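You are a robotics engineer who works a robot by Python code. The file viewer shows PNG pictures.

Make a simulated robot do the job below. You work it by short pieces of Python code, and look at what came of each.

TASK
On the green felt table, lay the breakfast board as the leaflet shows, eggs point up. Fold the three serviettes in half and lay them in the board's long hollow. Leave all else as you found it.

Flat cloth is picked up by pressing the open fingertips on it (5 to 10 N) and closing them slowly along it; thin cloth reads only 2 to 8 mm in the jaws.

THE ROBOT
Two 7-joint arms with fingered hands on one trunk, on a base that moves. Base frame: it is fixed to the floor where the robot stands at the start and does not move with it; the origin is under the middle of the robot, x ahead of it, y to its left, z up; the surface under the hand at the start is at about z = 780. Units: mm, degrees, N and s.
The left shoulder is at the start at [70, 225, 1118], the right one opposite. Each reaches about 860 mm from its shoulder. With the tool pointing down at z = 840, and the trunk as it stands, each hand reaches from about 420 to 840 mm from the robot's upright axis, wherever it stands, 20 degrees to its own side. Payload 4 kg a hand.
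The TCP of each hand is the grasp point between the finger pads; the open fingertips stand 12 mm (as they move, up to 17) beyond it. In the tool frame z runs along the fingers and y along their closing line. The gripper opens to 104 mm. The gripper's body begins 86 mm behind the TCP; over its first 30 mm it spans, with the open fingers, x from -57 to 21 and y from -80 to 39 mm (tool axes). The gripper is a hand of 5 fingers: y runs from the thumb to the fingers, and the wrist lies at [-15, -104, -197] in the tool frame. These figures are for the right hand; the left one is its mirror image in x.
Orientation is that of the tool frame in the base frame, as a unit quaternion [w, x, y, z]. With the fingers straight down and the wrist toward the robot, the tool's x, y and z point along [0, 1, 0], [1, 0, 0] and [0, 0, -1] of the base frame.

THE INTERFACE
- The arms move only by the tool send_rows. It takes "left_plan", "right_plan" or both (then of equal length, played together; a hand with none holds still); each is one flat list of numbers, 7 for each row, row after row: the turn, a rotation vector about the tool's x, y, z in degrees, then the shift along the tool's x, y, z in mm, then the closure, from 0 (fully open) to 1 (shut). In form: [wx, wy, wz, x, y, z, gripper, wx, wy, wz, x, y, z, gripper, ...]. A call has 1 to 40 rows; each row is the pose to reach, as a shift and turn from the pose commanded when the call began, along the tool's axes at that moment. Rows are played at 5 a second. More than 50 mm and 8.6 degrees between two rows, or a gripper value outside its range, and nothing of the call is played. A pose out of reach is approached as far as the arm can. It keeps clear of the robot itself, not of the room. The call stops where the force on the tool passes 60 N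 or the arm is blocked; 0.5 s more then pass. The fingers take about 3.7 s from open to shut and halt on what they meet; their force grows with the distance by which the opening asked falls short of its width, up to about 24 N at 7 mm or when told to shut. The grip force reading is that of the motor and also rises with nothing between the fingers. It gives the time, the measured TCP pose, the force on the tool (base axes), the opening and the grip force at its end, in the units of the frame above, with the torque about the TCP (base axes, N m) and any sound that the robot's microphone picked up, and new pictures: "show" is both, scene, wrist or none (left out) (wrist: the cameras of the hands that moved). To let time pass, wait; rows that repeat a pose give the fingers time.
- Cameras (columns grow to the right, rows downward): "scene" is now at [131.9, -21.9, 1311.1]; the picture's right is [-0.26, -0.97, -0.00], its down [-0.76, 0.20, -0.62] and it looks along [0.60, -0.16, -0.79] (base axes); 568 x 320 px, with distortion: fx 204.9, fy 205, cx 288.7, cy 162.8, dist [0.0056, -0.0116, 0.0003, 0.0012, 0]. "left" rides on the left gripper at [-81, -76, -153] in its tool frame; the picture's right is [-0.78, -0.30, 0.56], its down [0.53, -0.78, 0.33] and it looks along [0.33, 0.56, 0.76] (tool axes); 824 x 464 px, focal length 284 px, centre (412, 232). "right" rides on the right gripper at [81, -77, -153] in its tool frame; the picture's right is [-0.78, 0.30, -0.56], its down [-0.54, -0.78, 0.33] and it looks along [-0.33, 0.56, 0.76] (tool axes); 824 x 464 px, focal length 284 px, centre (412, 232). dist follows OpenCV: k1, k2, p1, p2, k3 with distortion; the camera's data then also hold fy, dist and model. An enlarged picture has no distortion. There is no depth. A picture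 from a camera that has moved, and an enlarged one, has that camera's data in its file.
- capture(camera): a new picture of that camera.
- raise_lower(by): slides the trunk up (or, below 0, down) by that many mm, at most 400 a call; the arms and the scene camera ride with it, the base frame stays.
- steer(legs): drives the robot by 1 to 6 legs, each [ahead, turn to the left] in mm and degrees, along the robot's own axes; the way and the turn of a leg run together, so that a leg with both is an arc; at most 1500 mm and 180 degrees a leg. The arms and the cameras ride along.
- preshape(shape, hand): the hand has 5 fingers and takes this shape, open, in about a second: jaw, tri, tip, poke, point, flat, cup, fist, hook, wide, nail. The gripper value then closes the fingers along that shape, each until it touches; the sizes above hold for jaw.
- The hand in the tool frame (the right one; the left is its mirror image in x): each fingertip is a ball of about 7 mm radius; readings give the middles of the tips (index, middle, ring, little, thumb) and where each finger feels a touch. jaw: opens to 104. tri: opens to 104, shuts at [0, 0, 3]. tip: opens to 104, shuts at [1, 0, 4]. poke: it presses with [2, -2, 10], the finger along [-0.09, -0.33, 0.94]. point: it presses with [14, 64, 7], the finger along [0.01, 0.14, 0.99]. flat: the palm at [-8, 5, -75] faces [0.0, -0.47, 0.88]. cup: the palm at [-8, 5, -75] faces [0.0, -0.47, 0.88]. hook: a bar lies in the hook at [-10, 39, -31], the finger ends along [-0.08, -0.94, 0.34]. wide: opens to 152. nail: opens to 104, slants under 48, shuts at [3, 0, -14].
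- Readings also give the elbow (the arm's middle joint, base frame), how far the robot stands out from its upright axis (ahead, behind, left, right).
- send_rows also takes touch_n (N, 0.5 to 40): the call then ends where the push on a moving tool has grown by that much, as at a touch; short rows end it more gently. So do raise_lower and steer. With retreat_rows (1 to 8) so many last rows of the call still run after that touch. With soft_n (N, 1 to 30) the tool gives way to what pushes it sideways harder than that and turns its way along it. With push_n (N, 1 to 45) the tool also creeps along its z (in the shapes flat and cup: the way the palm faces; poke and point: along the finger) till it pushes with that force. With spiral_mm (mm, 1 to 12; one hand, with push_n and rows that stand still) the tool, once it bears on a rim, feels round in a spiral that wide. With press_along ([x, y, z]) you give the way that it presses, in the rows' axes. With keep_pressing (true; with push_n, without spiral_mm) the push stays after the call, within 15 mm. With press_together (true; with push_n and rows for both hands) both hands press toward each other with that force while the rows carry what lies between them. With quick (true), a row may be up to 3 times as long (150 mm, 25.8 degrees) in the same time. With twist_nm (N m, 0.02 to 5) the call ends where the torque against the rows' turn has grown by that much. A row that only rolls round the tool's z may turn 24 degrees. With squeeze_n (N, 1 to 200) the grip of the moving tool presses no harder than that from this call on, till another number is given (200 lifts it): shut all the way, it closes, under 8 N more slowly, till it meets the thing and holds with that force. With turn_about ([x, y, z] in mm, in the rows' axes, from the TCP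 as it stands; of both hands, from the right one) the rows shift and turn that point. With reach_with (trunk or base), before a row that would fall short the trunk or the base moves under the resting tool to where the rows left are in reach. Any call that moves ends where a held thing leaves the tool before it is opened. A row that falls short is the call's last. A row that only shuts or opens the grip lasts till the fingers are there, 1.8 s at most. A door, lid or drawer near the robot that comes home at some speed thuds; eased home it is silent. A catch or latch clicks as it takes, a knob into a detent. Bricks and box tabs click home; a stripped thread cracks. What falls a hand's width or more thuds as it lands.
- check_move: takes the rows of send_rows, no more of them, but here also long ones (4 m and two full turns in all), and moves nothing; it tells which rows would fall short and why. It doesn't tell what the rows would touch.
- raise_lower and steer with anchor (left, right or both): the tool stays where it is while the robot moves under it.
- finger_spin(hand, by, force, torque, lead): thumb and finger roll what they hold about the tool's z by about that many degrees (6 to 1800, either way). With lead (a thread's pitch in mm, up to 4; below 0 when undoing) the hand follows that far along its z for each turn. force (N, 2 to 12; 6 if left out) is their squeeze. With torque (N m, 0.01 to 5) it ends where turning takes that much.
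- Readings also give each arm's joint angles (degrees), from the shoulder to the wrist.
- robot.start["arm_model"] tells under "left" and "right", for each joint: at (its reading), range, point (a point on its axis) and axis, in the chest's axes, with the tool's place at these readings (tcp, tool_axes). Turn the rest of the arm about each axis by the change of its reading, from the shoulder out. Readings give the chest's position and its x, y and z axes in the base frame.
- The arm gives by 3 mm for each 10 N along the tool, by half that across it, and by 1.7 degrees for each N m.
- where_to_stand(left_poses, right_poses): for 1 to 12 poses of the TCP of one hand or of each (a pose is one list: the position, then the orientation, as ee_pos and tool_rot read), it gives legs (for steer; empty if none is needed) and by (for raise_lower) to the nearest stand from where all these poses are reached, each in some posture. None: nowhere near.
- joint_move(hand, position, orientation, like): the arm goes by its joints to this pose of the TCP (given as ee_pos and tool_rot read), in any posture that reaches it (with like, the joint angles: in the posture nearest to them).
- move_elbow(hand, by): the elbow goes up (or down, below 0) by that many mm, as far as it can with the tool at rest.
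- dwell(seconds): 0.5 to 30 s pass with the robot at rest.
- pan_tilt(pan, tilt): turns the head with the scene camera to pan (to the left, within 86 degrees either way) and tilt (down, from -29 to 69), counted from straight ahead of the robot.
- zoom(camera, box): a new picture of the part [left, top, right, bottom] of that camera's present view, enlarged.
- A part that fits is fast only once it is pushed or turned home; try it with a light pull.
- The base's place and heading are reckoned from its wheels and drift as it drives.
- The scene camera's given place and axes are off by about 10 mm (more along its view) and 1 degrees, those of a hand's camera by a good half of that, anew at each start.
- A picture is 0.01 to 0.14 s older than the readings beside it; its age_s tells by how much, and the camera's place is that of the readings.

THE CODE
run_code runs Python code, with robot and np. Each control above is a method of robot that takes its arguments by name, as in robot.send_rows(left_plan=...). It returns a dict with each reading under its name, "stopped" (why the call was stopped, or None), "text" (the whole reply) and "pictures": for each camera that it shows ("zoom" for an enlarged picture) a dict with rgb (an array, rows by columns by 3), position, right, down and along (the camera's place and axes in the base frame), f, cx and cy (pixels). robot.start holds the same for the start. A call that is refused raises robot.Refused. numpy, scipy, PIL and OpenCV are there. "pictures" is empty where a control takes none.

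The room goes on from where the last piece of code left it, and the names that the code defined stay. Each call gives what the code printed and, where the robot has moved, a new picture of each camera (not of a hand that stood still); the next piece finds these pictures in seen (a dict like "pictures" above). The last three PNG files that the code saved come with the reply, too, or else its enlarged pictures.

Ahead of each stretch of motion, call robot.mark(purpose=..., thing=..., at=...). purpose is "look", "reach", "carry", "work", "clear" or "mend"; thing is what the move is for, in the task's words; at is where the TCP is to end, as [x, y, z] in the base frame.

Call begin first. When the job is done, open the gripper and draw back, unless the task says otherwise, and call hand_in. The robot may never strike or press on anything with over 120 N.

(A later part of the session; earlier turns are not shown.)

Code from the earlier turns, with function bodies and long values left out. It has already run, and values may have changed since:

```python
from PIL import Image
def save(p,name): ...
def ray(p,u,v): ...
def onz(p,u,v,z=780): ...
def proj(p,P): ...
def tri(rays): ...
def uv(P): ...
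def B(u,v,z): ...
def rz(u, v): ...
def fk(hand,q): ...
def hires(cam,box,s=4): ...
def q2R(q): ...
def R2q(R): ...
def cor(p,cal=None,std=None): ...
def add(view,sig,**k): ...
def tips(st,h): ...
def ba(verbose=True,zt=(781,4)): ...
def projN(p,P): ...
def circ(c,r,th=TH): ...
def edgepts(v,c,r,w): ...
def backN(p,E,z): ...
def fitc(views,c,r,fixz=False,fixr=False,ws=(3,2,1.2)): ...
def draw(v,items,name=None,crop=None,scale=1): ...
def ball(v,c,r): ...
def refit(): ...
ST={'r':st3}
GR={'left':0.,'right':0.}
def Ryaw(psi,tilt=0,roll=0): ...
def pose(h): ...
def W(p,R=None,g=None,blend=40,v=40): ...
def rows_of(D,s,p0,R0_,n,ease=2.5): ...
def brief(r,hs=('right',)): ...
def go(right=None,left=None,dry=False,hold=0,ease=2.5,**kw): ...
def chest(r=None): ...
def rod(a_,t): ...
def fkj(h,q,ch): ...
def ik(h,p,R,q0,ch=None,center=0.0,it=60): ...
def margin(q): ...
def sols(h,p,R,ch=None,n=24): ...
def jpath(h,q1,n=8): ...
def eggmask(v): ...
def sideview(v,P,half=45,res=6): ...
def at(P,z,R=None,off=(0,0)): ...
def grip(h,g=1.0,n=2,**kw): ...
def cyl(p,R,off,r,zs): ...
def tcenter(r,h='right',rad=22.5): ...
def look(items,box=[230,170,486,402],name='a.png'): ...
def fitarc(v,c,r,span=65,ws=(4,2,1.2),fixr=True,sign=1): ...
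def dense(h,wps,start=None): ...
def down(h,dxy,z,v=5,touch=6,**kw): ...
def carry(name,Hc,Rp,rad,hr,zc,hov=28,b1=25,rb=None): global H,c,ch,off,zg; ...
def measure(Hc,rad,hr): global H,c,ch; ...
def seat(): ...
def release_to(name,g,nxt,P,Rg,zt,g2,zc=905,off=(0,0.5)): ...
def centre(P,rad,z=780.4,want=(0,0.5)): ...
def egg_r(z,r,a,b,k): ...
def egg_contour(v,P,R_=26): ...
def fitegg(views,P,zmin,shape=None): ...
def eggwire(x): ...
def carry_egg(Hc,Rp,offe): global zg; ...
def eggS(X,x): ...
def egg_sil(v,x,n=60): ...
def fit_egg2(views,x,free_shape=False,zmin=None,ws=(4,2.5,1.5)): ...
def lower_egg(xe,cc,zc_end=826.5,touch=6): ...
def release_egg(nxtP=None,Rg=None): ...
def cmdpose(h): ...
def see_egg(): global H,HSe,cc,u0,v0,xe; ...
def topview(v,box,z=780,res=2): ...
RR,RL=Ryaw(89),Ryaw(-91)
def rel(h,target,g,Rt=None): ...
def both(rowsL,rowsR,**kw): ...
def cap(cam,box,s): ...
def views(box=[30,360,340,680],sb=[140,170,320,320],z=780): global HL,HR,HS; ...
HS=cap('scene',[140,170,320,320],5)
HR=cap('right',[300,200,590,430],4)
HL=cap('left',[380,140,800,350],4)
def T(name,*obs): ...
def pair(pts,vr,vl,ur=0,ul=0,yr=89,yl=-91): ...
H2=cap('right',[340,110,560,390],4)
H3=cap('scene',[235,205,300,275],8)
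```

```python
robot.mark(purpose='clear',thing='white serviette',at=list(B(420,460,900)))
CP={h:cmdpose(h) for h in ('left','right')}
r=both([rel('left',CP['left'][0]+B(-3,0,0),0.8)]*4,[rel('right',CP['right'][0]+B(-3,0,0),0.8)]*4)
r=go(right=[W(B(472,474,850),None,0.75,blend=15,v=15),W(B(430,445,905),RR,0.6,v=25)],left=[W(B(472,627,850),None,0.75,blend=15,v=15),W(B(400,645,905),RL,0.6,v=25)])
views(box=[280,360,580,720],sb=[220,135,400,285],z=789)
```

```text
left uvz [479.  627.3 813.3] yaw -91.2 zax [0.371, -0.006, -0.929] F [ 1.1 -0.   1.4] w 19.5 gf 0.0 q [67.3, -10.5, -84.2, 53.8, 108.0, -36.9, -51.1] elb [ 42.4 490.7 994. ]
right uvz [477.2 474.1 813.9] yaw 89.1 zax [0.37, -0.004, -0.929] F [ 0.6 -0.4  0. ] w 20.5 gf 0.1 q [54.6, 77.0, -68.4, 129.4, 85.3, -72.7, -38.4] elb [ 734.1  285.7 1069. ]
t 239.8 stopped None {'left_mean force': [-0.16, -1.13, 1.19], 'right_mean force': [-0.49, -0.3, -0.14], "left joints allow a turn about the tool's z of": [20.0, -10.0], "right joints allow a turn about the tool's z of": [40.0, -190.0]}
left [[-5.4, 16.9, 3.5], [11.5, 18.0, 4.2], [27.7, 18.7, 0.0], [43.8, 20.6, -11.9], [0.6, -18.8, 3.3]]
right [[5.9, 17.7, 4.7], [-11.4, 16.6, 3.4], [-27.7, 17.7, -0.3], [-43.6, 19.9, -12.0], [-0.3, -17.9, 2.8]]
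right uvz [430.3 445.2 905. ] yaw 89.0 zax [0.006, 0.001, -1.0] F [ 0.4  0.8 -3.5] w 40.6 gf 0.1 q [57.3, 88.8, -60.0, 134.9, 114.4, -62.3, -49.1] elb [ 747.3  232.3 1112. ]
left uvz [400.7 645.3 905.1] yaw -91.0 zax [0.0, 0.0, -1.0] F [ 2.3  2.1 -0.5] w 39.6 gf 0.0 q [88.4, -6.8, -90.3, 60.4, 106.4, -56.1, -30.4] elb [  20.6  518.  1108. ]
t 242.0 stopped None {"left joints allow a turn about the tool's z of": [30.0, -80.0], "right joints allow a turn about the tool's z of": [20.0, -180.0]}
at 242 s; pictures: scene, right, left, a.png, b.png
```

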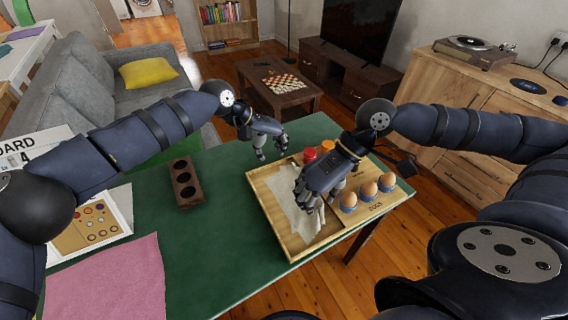

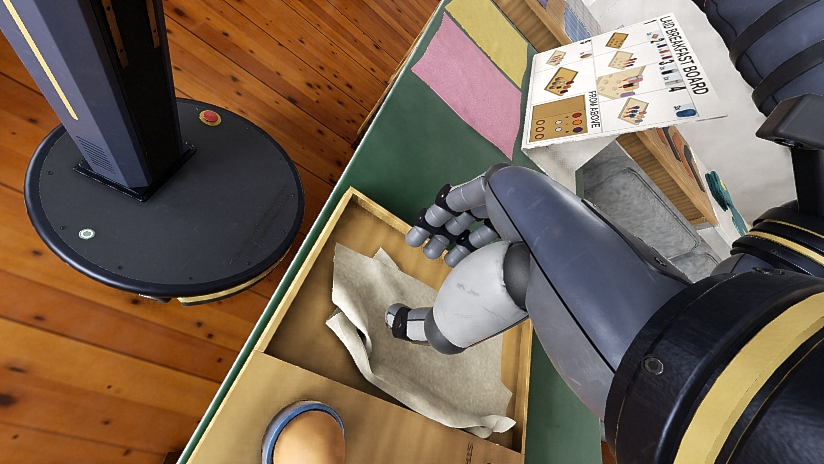

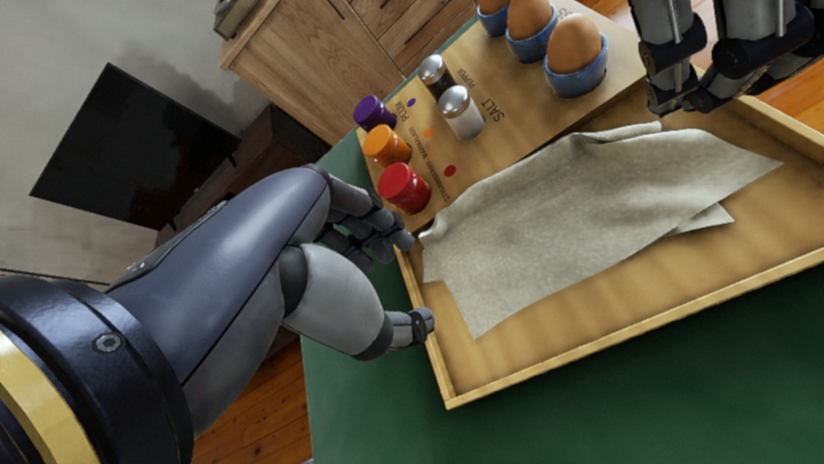

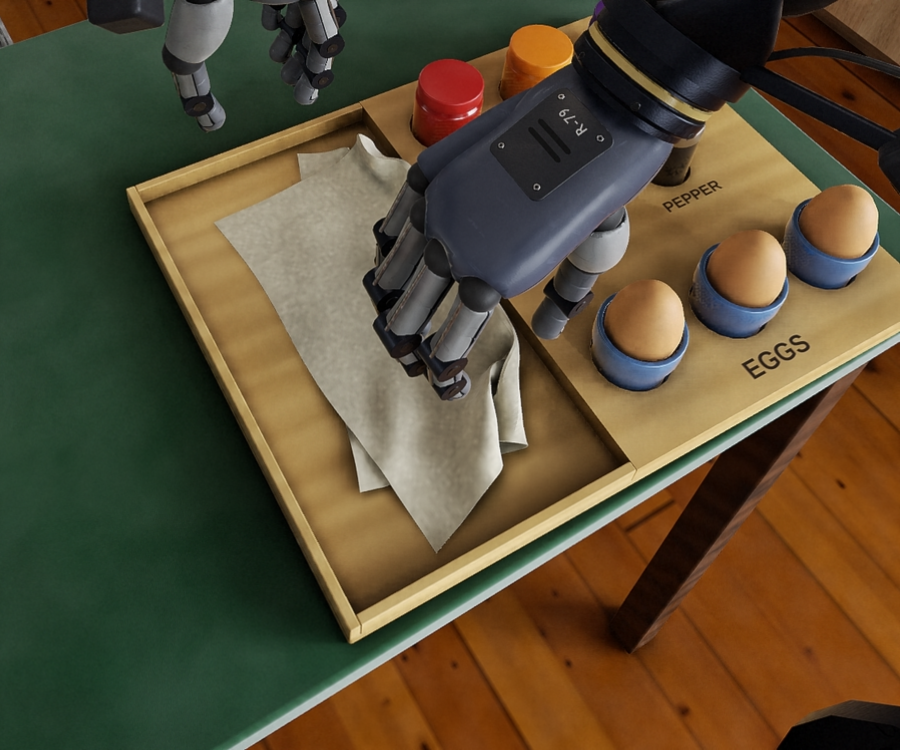

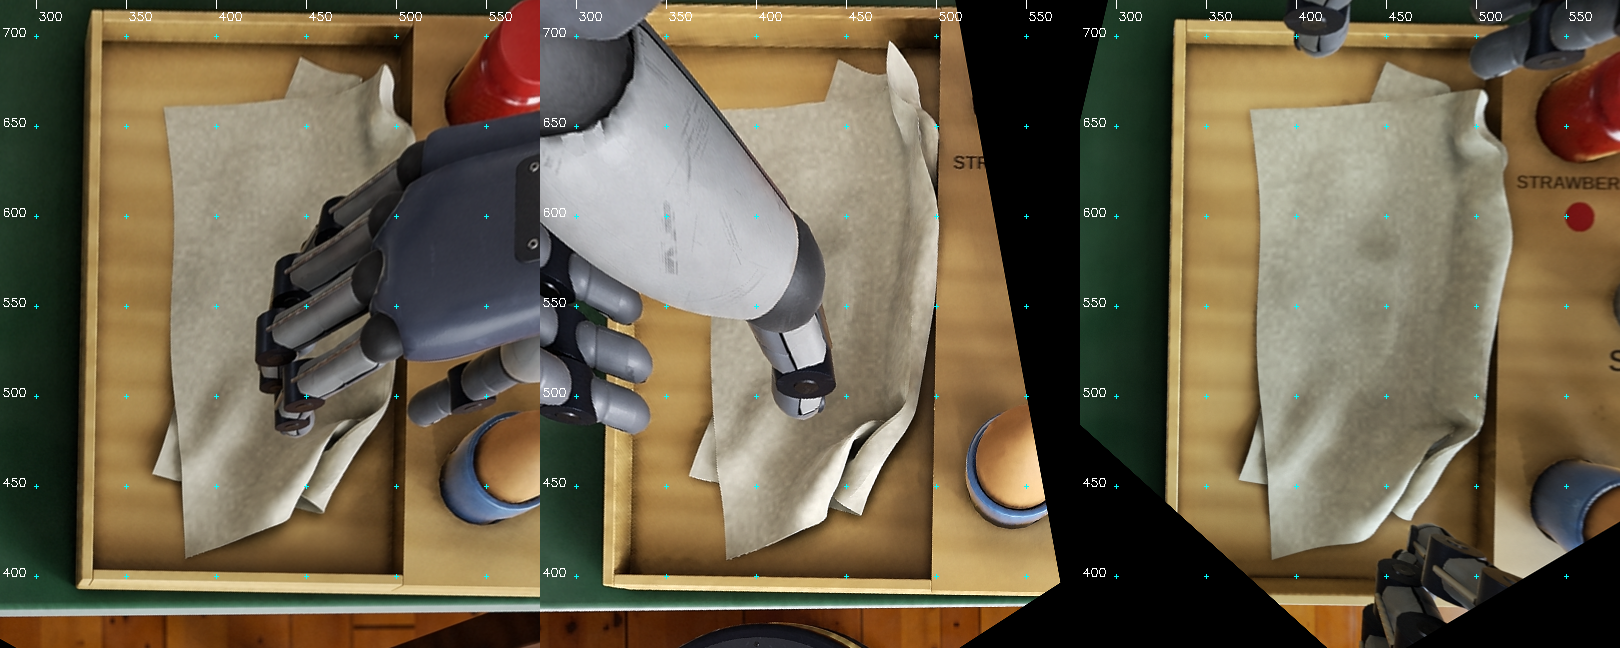

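```python
robot.mark(purpose='mend',thing='white serviette',at=list(B(411,436,799)))
for h in ('right','left'):
    r=robot.preshape(shape='tri',hand=h); ST['r']=r; GR[h]=0.
RRn,RLn=Ryaw(103,tilt=-1),Ryaw(-89,tilt=-1)
r=go(right=[W(B(411,436,845),RRn,0.66,blend=15,v=20),W(B(411,436,806),RRn,0.73,v=12)],left=[W(B(401,643,845),RLn,0.66,blend=15,v=20),W(B(401,643,806),RLn,0.73,v=12)])
for h in ('left','right'): print(h,r[h+'_fingertips'],[uv(t).round() for t in tips(r,h)[[0,1,4]]])
views(box=[300,380,520,700],sb=[220,135,400,285],z=789)
```

```text
right uvz [411.7 436.3 805.7] yaw 102.9 zax [0.016, 0.008, -1.0] F [-0.7  1.3 -0.5] w 28.9 gf 0.0 q [46.8, 78.5, -67.9, 129.8, 102.3, -59.0, -62.1] elb [ 736.5  272.9 1067. ]
left uvz [401.1 642.6 804.9] yaw -88.9 zax [-0.016, -0.002, -1.0] F [1.7 0.1 1.6] w 27.6 gf 0.1 q [78.7, -8.3, -95.1, 57.1, 100.7, -48.8, -31.6] elb [  29.7  511.1 1054. ]
t 249.7 stopped None {"left joints allow a turn about the tool's z of": [20.0, -80.0], "right joints allow a turn about the tool's z of": [40.0, -190.0]}
left [[-9.2, 21.2, 4.1], [8.4, 20.6, 3.5], [24.9, -7.5, -55.9], [36.5, -7.8, -61.5], [-0.1, -20.7, 2.8]] [array([422., 634., 800.]), array([422., 651., 801.]), array([380., 642., 802.])]
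right [[8.5, 20.9, 4.5], [-9.1, 20.7, 3.5], [-25.1, -7.0, -55.8], [-35.9, -8.1, -61.7], [0.2, -21.0, 2.8]] [array([393., 423., 801.]), array([390., 441., 802.]), array([432., 441., 803.])]
at 250 s; pictures: scene, right, left, a.png, b.png
```

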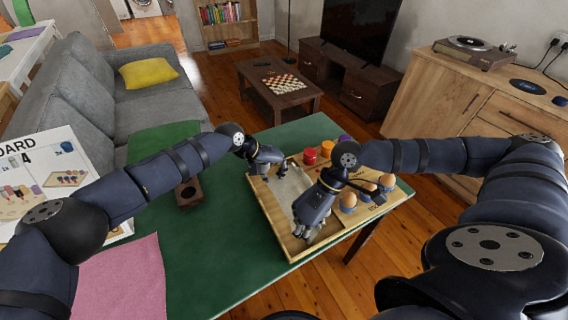

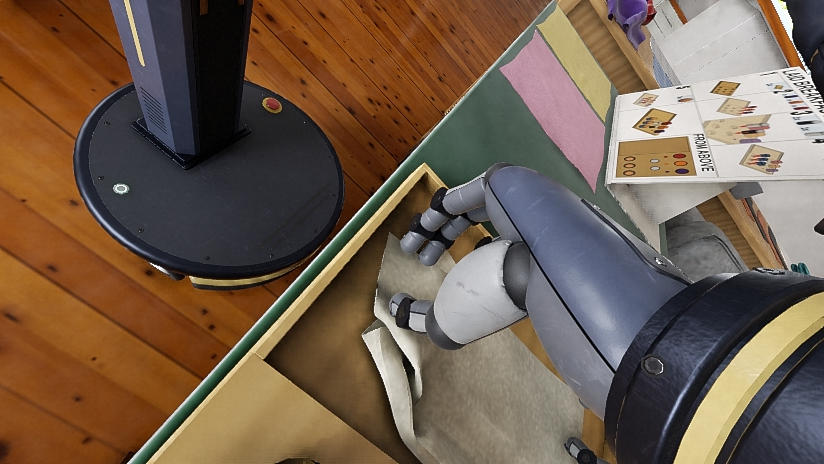

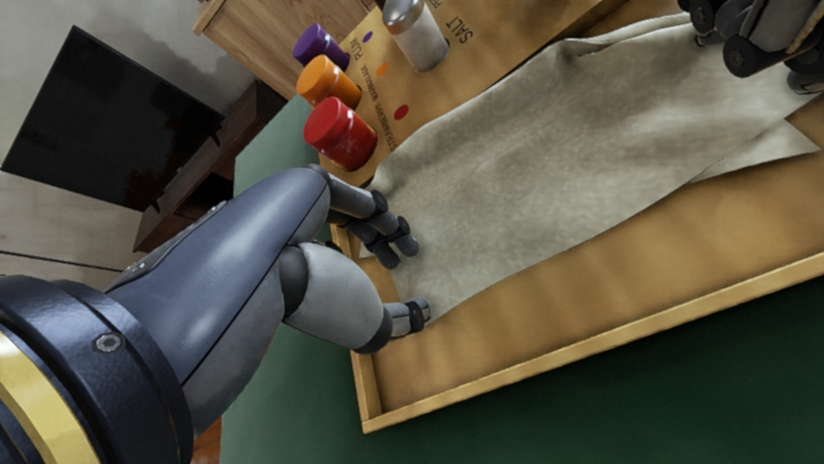

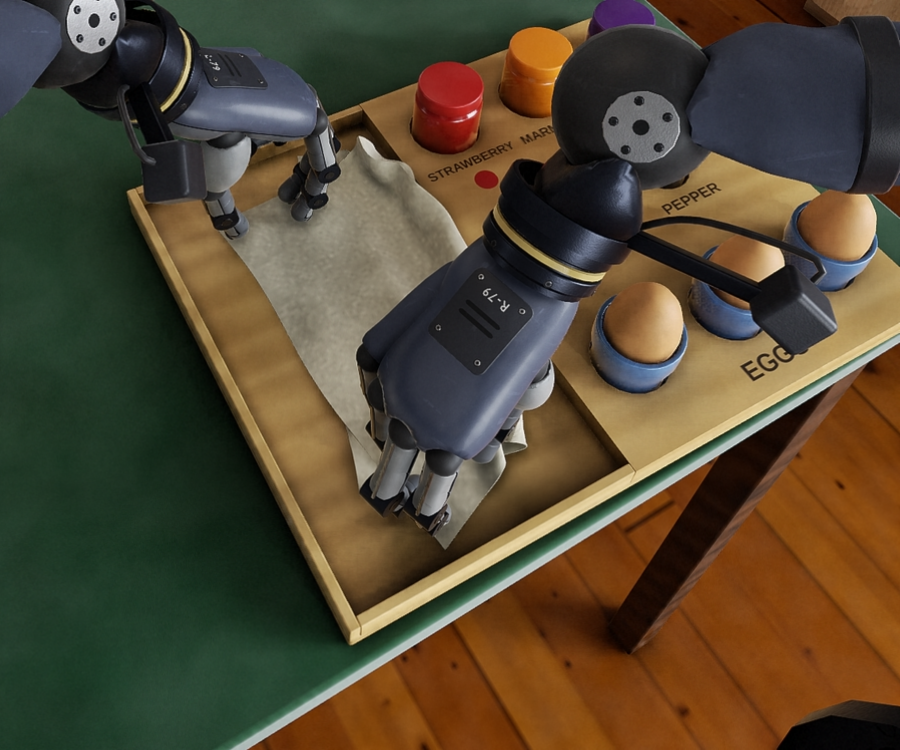

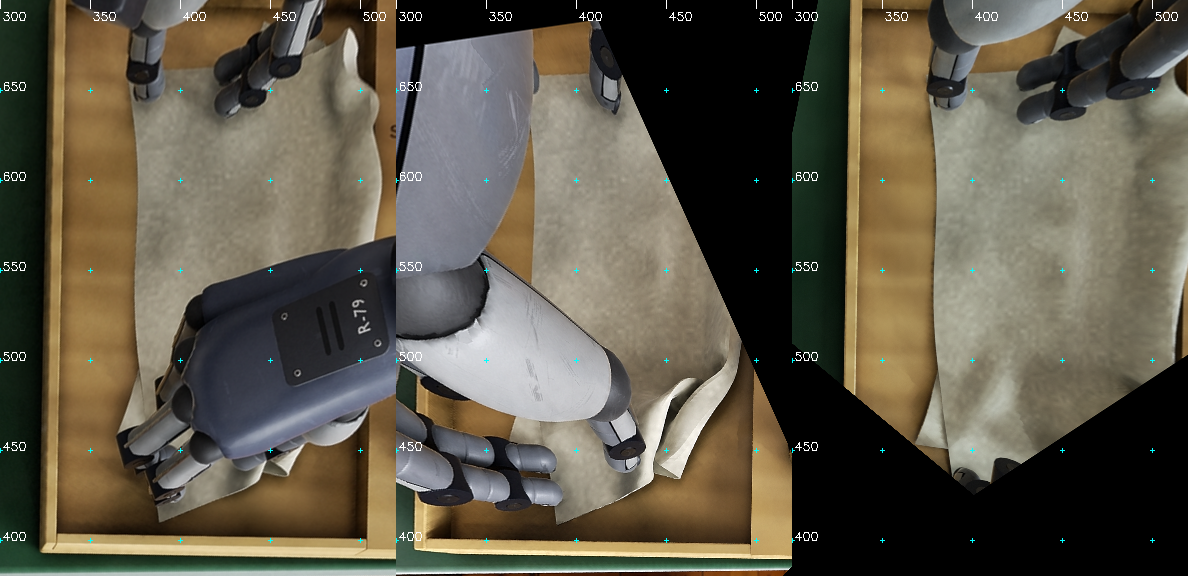

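```python
CP={h:cmdpose(h) for h in ('left','right')}; print({h:uv(CP[h][0]) for h in CP})
zs=[802,799.5,797.8,797.8,797.8]
r=both([rel('left',B(401.5,643,z),0.73) for z in zs],[rel('right',B(413.5,436.5,z),0.73) for z in zs])
```

```text
{'left': array([401.1, 643.4, 805.2]), 'right': array([410.9, 436.5, 806.3])}
left uvz [402.3 642.9 800.1] yaw -88.9 zax [-0.012, 0.0, -1.0] F [0.4 1.1 5.1] w 28.9 gf 0.1 q [78.0, -8.7, -95.0, 56.2, 100.5, -48.5, -32.3] elb [  31.2  509.4 1050. ]
right uvz [413.1 436.3 800.9] yaw 102.9 zax [0.018, 0.011, -1.0] F [-0.1  1.6  6.1] w 26.3 gf 0.1 q [46.1, 78.5, -68.1, 129.3, 102.0, -58.4, -62.9] elb [ 736.7  271.9 1065.9]
t 251.0 stopped None {'left_mean force': [1.03, -0.63, 4.26], 'right_mean force': [1.24, -0.63, 6.07], "left joints allow a turn about the tool's z of": [20.0, -80.0], "right joints allow a turn about the tool's z of": [50.0, -190.0]}
left [[-9.2, 21.2, 4.1], [8.4, 20.6, 3.5], [24.9, -7.5, -55.9], [36.5, -7.8, -61.5], [0.0, -22.7, 3.1]]
right [[8.8, 21.5, 3.8], [-7.3, 21.0, 3.6], [-25.1, -7.0, -55.8], [-35.9, -8.1, -61.7], [0.1, -22.1, 3.4]]
at 251 s; pictures: scene, right, left
```

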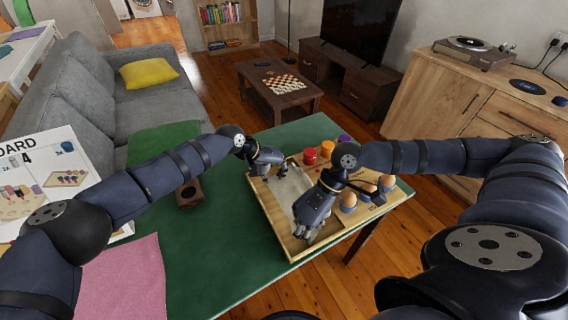

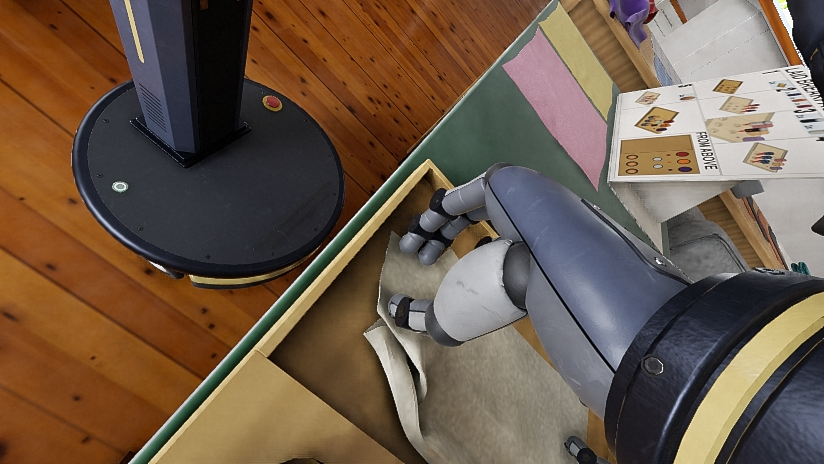

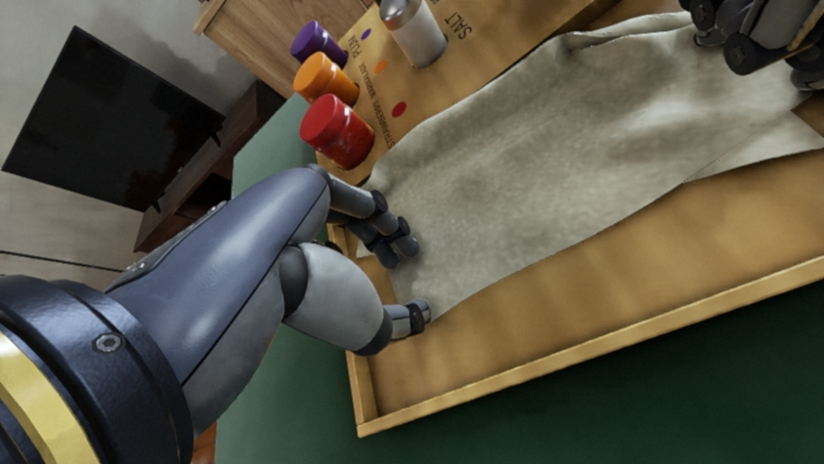

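```python
r=both([[0,0,0,0,0,0,1.0]]*2,[[0,0,0,0,0,0,1.0]]*2)
views(box=[300,380,520,700],sb=[220,135,400,285],z=789)
```

```text
left uvz [401.4 643.3 799.2] yaw -88.8 zax [-0.014, 0.002, -1.0] F [1.5 1.7 4.2] w 0.0 gf 24.2 q [78.0, -8.5, -95.1, 56.4, 100.4, -48.5, -32.1] elb [  31.2  509.4 1050. ]
right uvz [413.2 435.8 798.6] yaw 102.9 zax [0.015, 0.006, -1.0] F [-2.2  0.2  3.3] w 1.6 gf 23.8 q [45.9, 78.3, -68.3, 129.0, 102.0, -58.4, -63.1] elb [ 735.5  272.7 1065. ]
t 253.3 stopped None {'left_mean force': [0.08, -2.89, 4.56], 'right_mean force': [0.81, 1.88, 5.85], "left joints allow a turn about the tool's z of": [20.0, -80.0], "right joints allow a turn about the tool's z of": [50.0, -190.0]}
left [[-9.6, 9.7, 2.2], [9.5, -7.0, -1.5], [24.7, -7.3, -59.0], [36.2, -8.5, -65.3], [-2.6, 4.0, 0.3]]
right [[9.1, 8.4, 1.9], [-10.8, -6.2, -2.2], [-24.7, -5.7, -63.4], [-36.2, -7.2, -68.0], [-0.1, 12.9, -5.7]]
at 254 s; pictures: scene, right, left, a.png, b.png
```

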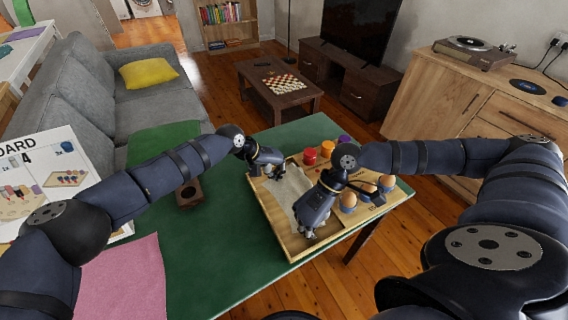

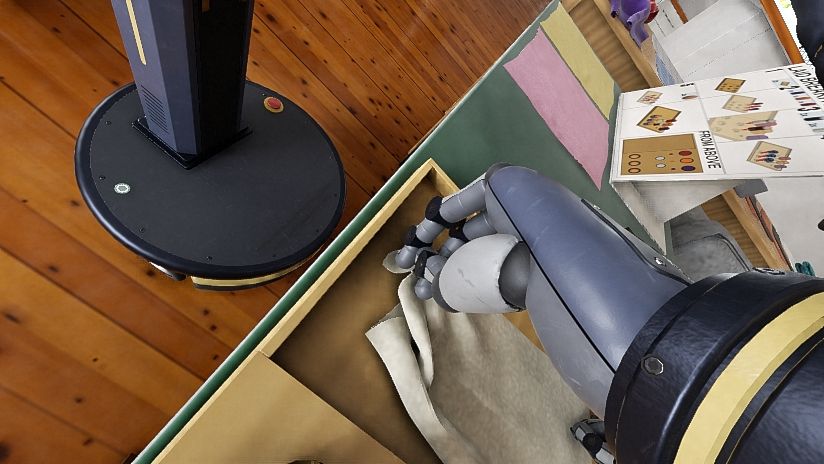

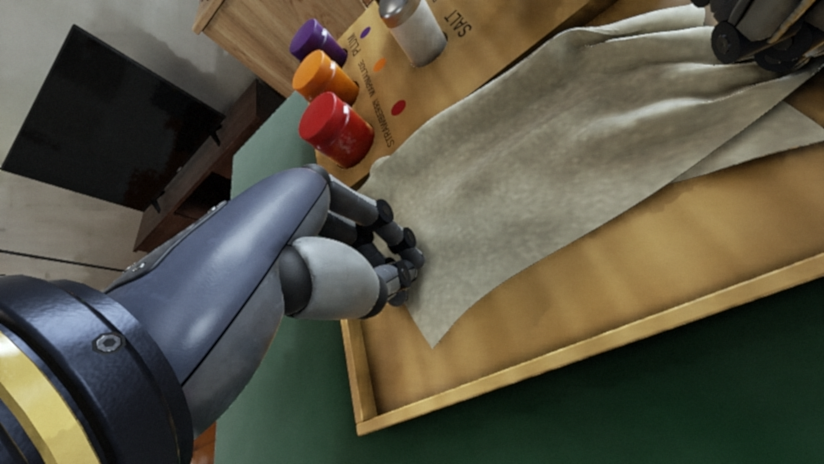

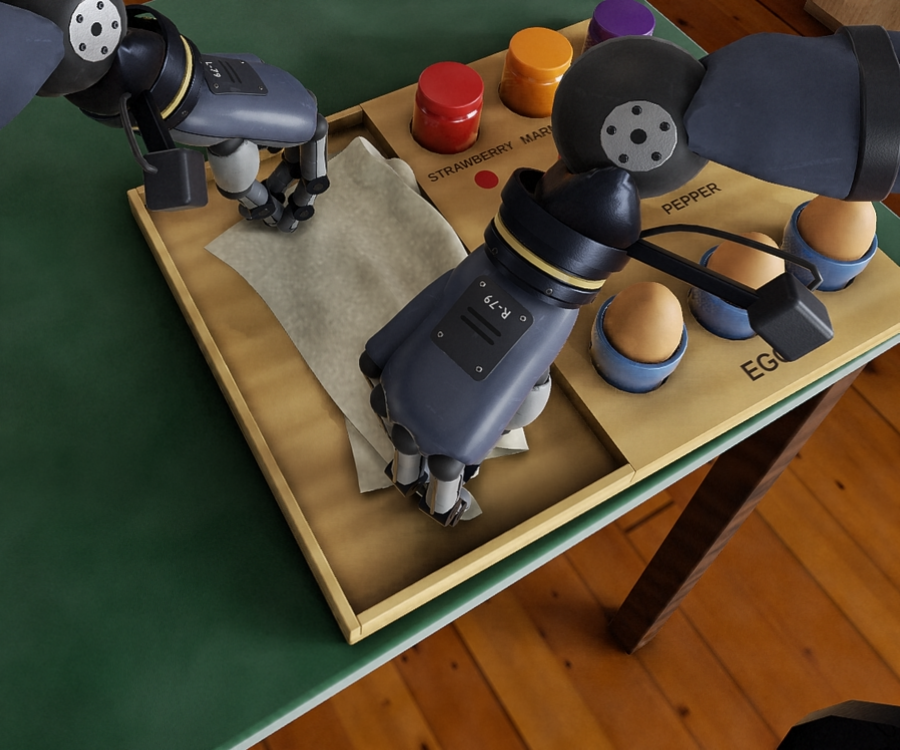

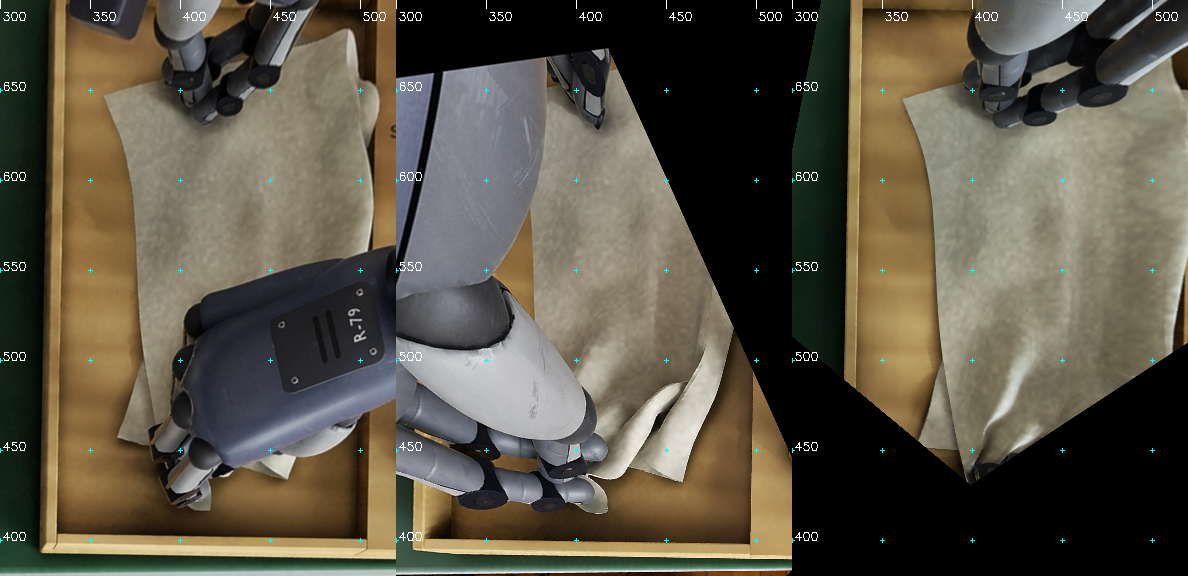

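```python
H1=cap('left',[350,200,490,360],5); H2=cap('right',[360,220,470,340],6)
save(H1,'a.png');save(H2,'b.png')
```

```text
at 254 s; pictures: a.png, b.png
```

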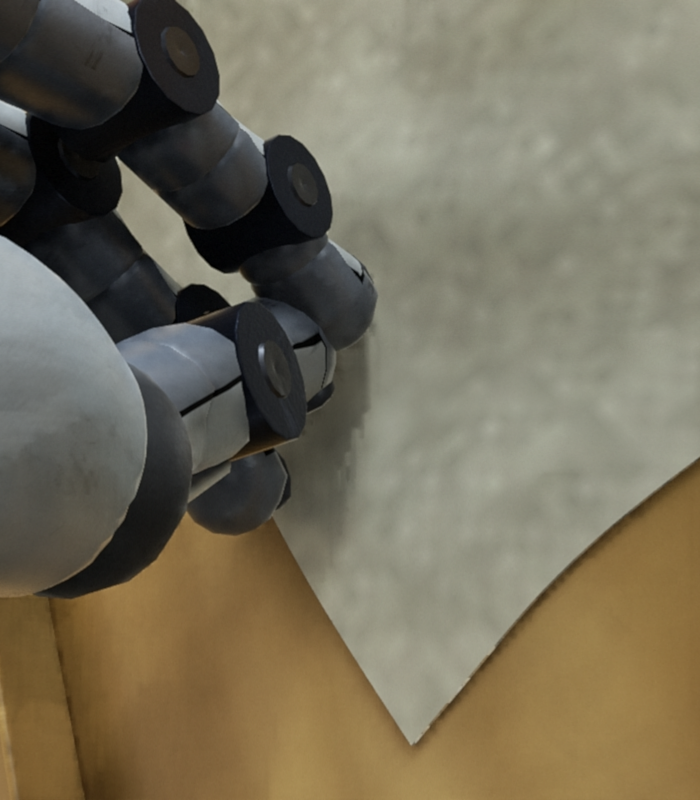

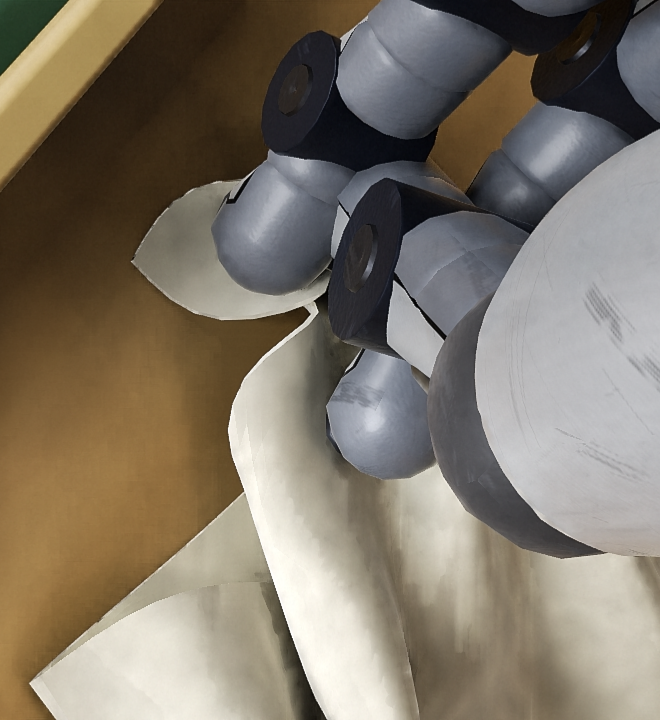

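```python
r=go(right=[W(B(413,436,825),None,1.0,v=8)],left=[W(B(401,643,825),None,1.0,blend=10,v=12),W(B(395,635,875),None,1.0,v=20)])
H2=cap('right',[340,200,500,400],4); save(H2,'a.png')
print(r['right_fingertips'])
```

```text
right uvz [414.2 435.5 809.7] yaw 102.9 zax [0.019, 0.007, -1.0] F [ 0.1  0.1 -2.6] w 0.0 gf 23.7 q [46.9, 79.0, -67.3, 130.0, 103.0, -59.5, -62.3] elb [ 737.2  270.  1069. ]
left uvz [401.1 641.2 826.4] yaw -88.9 zax [-0.016, -0.0, -1.0] F [1.  1.3 0.9] w 0.0 gf 3.1 q [80.6, -7.5, -93.7, 59.2, 100.2, -50.4, -29.5] elb [  25.1  513.  1065. ]
t 254.8 stopped stopped in row 4 (right hand): the held thing left the tool; the commanded pose is now the measured one {"left joints allow a turn about the tool's z of": [30.0, -90.0], "right joints allow a turn about the tool's z of": [40.0, -180.0], 'stopped in row 4 (right hand)': 'the held thing left the tool; the commanded pose is now the measured one'}
[[9.4, 7.6, 3.0], [-9.7, -5.8, -1.8], [-24.6, -4.0, -65.7], [-36.7, -6.2, -70.1], [0.5, 13.5, -4.8]]
at 255 s; pictures: scene, right, left, a.png
```

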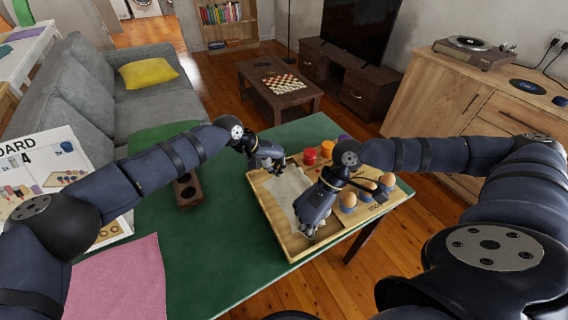

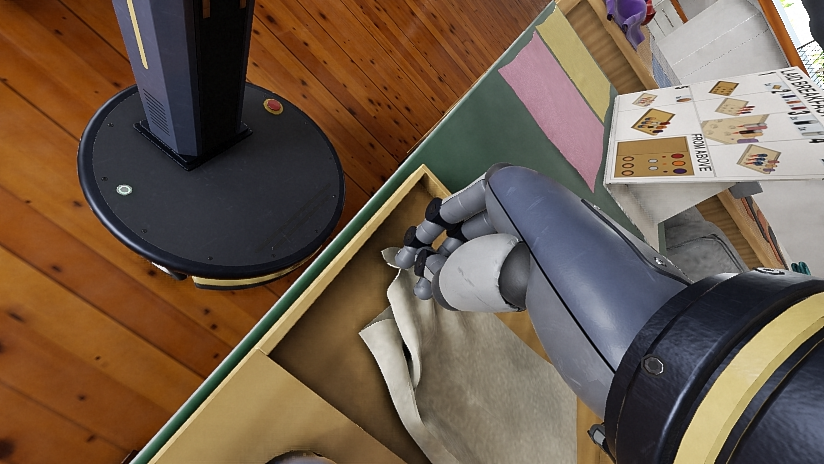

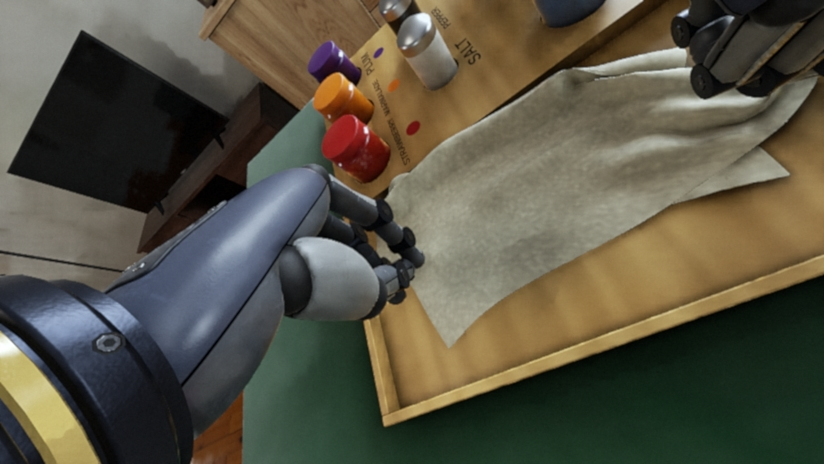

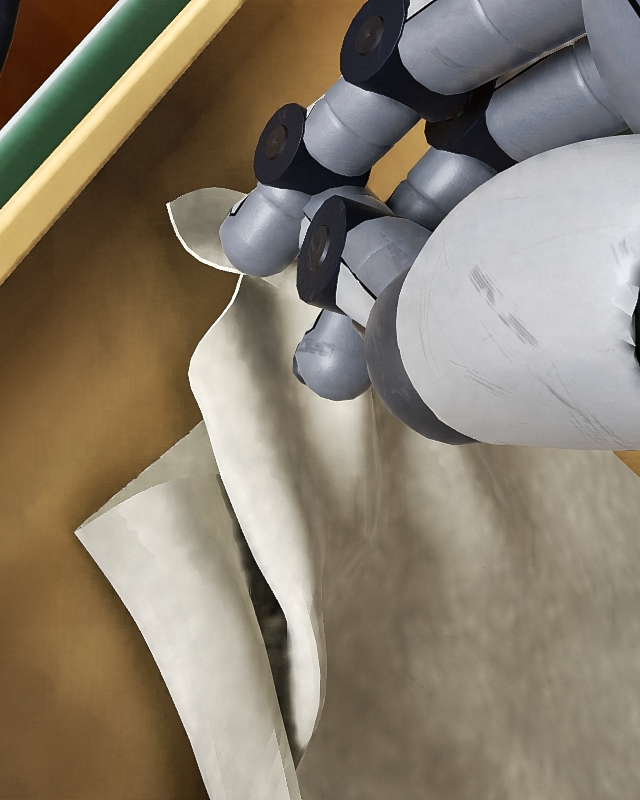

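```python
r=go(right=[W(B(413,438,862),None,0.8,v=15)],left=[W(B(397,636,862),None,0.8,v=15)])
for h in ('right','left'):
    r=robot.preshape(shape='jaw',hand=h); ST['r']=r; GR[h]=0.
views(box=[300,380,520,700],sb=[220,135,400,285],z=789)
Image.fromarray(np.hstack([topview(v,[320,390,520,700],z=789,res=2.8) for v in (HS,HR,HL)])).save('b.png')
```

```text
right uvz [413.6 437.8 861.2] yaw 102.9 zax [0.017, 0.006, -1.0] F [ 0.7  1.9 -3.2] w 21.2 gf 0.1 q [51.9, 80.6, -62.2, 132.6, 109.1, -65.4, -58.6] elb [ 739.7  268.6 1082. ]
left uvz [397.4 636.9 862.2] yaw -88.9 zax [-0.016, -0.0, -1.0] F [1.2 0.4 1.1] w 20.2 gf 0.0 q [83.9, -5.8, -91.9, 63.4, 100.2, -52.8, -26.0] elb [  15.5  517.7 1084. ]
t 256.8 stopped None {"left joints allow a turn about the tool's z of": [30.0, -90.0], "right joints allow a turn about the tool's z of": [30.0, -170.0]}
at 263 s; pictures: scene, right, left, a.png, b.png
```

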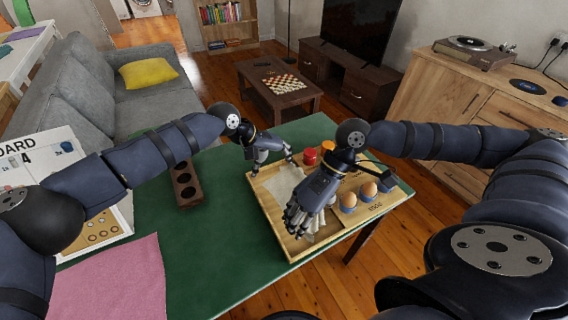

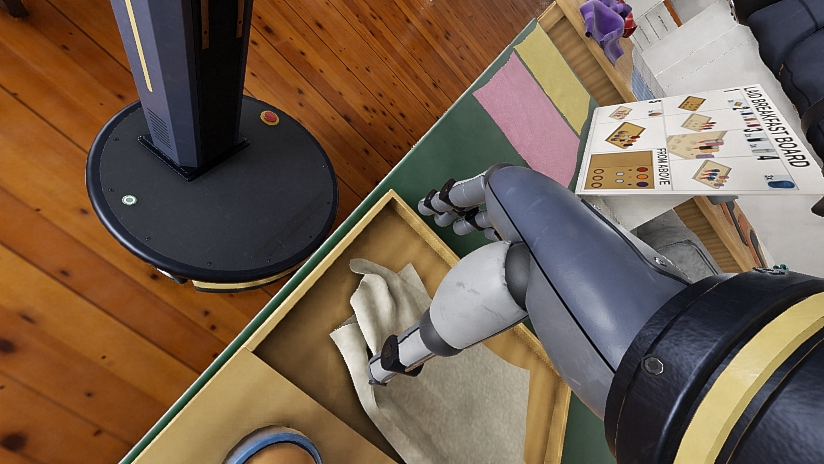

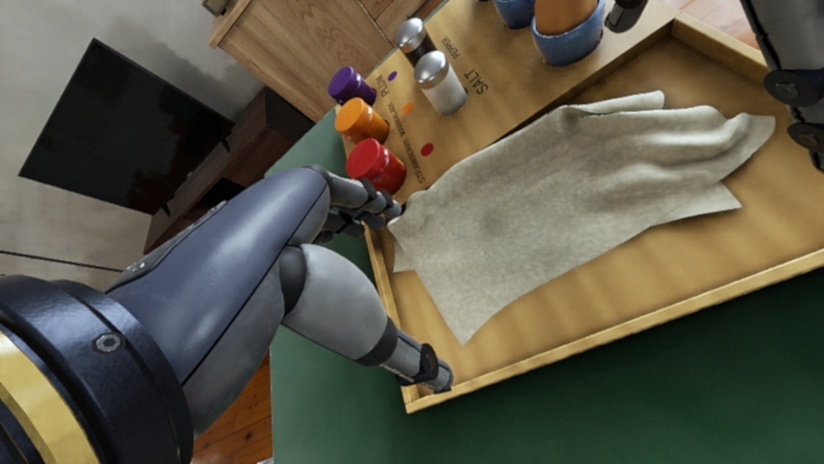

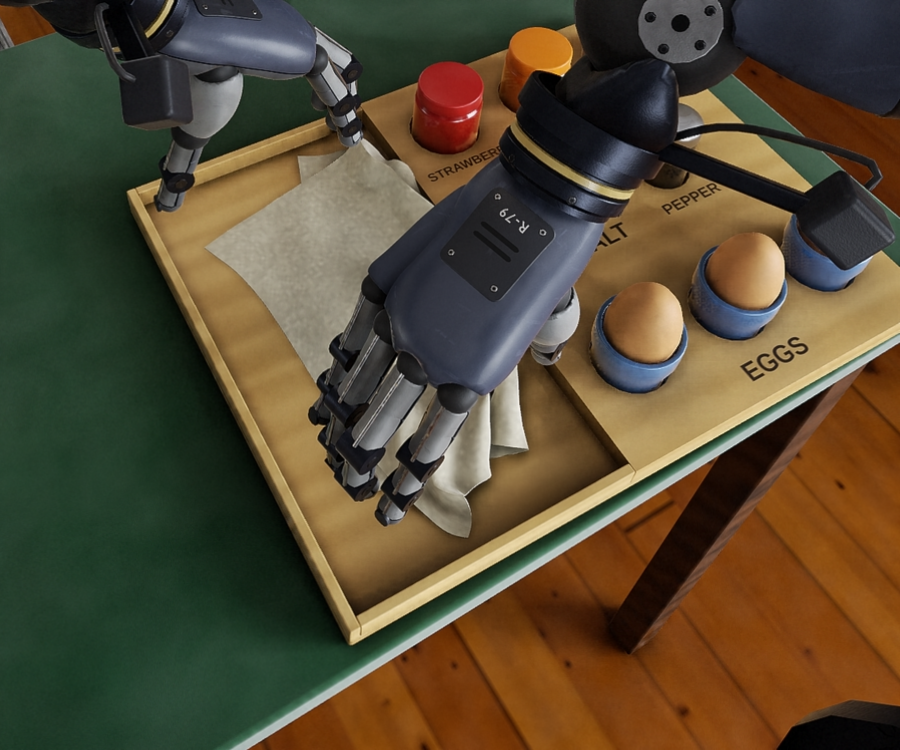

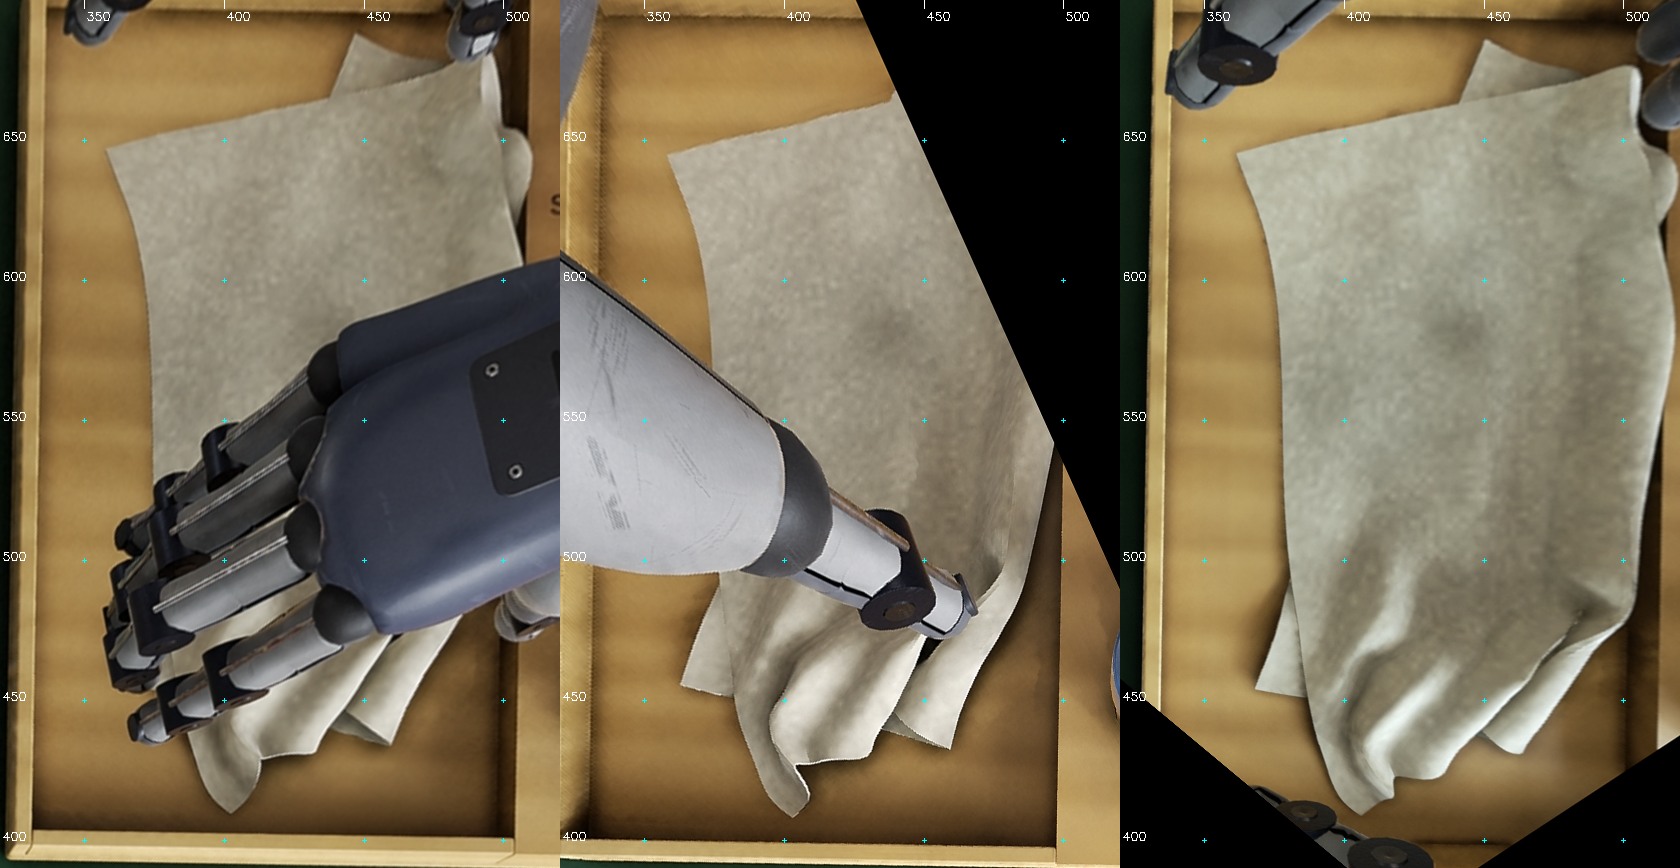

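```python
RRn,RLn=Ryaw(97,tilt=0.5),Ryaw(-78,tilt=0.8)
r=go(right=[W(B(413,432,840),RRn,0.62,blend=10,v=20),W(B(413,432,808),RRn,0.68,v=10)],left=[W(B(398,637,840),RLn,0.6,blend=10,v=20),W(B(398,637,808),RLn,0.65,v=10)])
CP={h:cmdpose(h) for h in ('left','right')}
zs=[803,800,798,798,798]
r=both([rel('left',B(398,637,z),0.65) for z in zs],[rel('right',B(413,432,z),0.68) for z in zs])
for h in ('left','right'): print(h,[uv(t).round(1) for t in tips(r,h)[[0,1,4]]])
H1=cap('left',[350,200,490,380],4); H2=cap('right',[350,200,490,380],4)
Image.fromarray(np.hstack([H1['rgb'],H2['rgb']])).save('a.png')
```

```text
right uvz [413.4 432.2 807. ] yaw 97.3 zax [-0.007, -0.005, -1.0] F [ 0.2 -0.3 -1.1] w 34.1 gf 0.1 q [44.3, 81.4, -66.9, 131.2, 102.9, -54.4, -59.5] elb [ 740.3  258.4 1076. ]
left uvz [394.3 637.7 806.8] yaw -78.0 zax [0.01, 0.002, -1.0] F [1.2 0.6 1.5] w 37.6 gf 0.1 q [77.7, -3.5, -94.2, 67.7, 85.6, -45.0, -9.3] elb [   2.3  513.1 1048. ]
t 270.5 stopped None {"left joints allow a turn about the tool's z of": [40.0, -90.0], "right joints allow a turn about the tool's z of": [40.0, -190.0]}
left uvz [398.3 637.  800. ] yaw -77.9 zax [0.01, 0.002, -1.0] F [2.6 1.4 4.3] w 38.0 gf 0.1 q [76.9, -4.5, -94.3, 66.3, 85.3, -44.6, -9.8] elb [   7.9  511.5 1043. ]
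right uvz [413.  431.4 800.1] yaw 97.2 zax [-0.004, -0.003, -1.0] F [0.8 1.3 8.2] w 35.0 gf 0.0 q [43.6, 81.0, -67.4, 130.7, 101.8, -53.7, -59.6] elb [ 739.8  260.4 1074. ]
t 271.8 stopped None {'left_mean force': [0.65, -2.85, 4.23], 'right_mean force': [1.63, -0.82, 8.25], 'right_touch': [None, None, None, None, [3.7, -28.4, 11.8]], "left joints allow a turn about the tool's z of": [40.0, -80.0], "right joints allow a turn about the tool's z of": [40.0, -190.0]}
left [[-5.7, 26.3, 3.6], [11.7, 24.6, 4.7], [26.5, 25.0, 0.0], [43.4, 28.6, -12.9], [1.4, -25.9, 2.7]]
right [[6.0, 23.4, 4.5], [-11.0, 23.8, 3.8], [-26.3, 24.9, 0.2], [-42.8, 27.5, -12.2], [0.2, -25.2, 2.6]]
left [array([425.2, 637. , 796.7]), array([419.9, 653.6, 795.5]), array([372.7, 632.9, 797. ])]
right [array([390.5, 422.5, 795.7]), array([388. , 439.3, 796.4]), array([438. , 434.4, 797.4])]
at 272 s; pictures: scene, right, left, a.png
```

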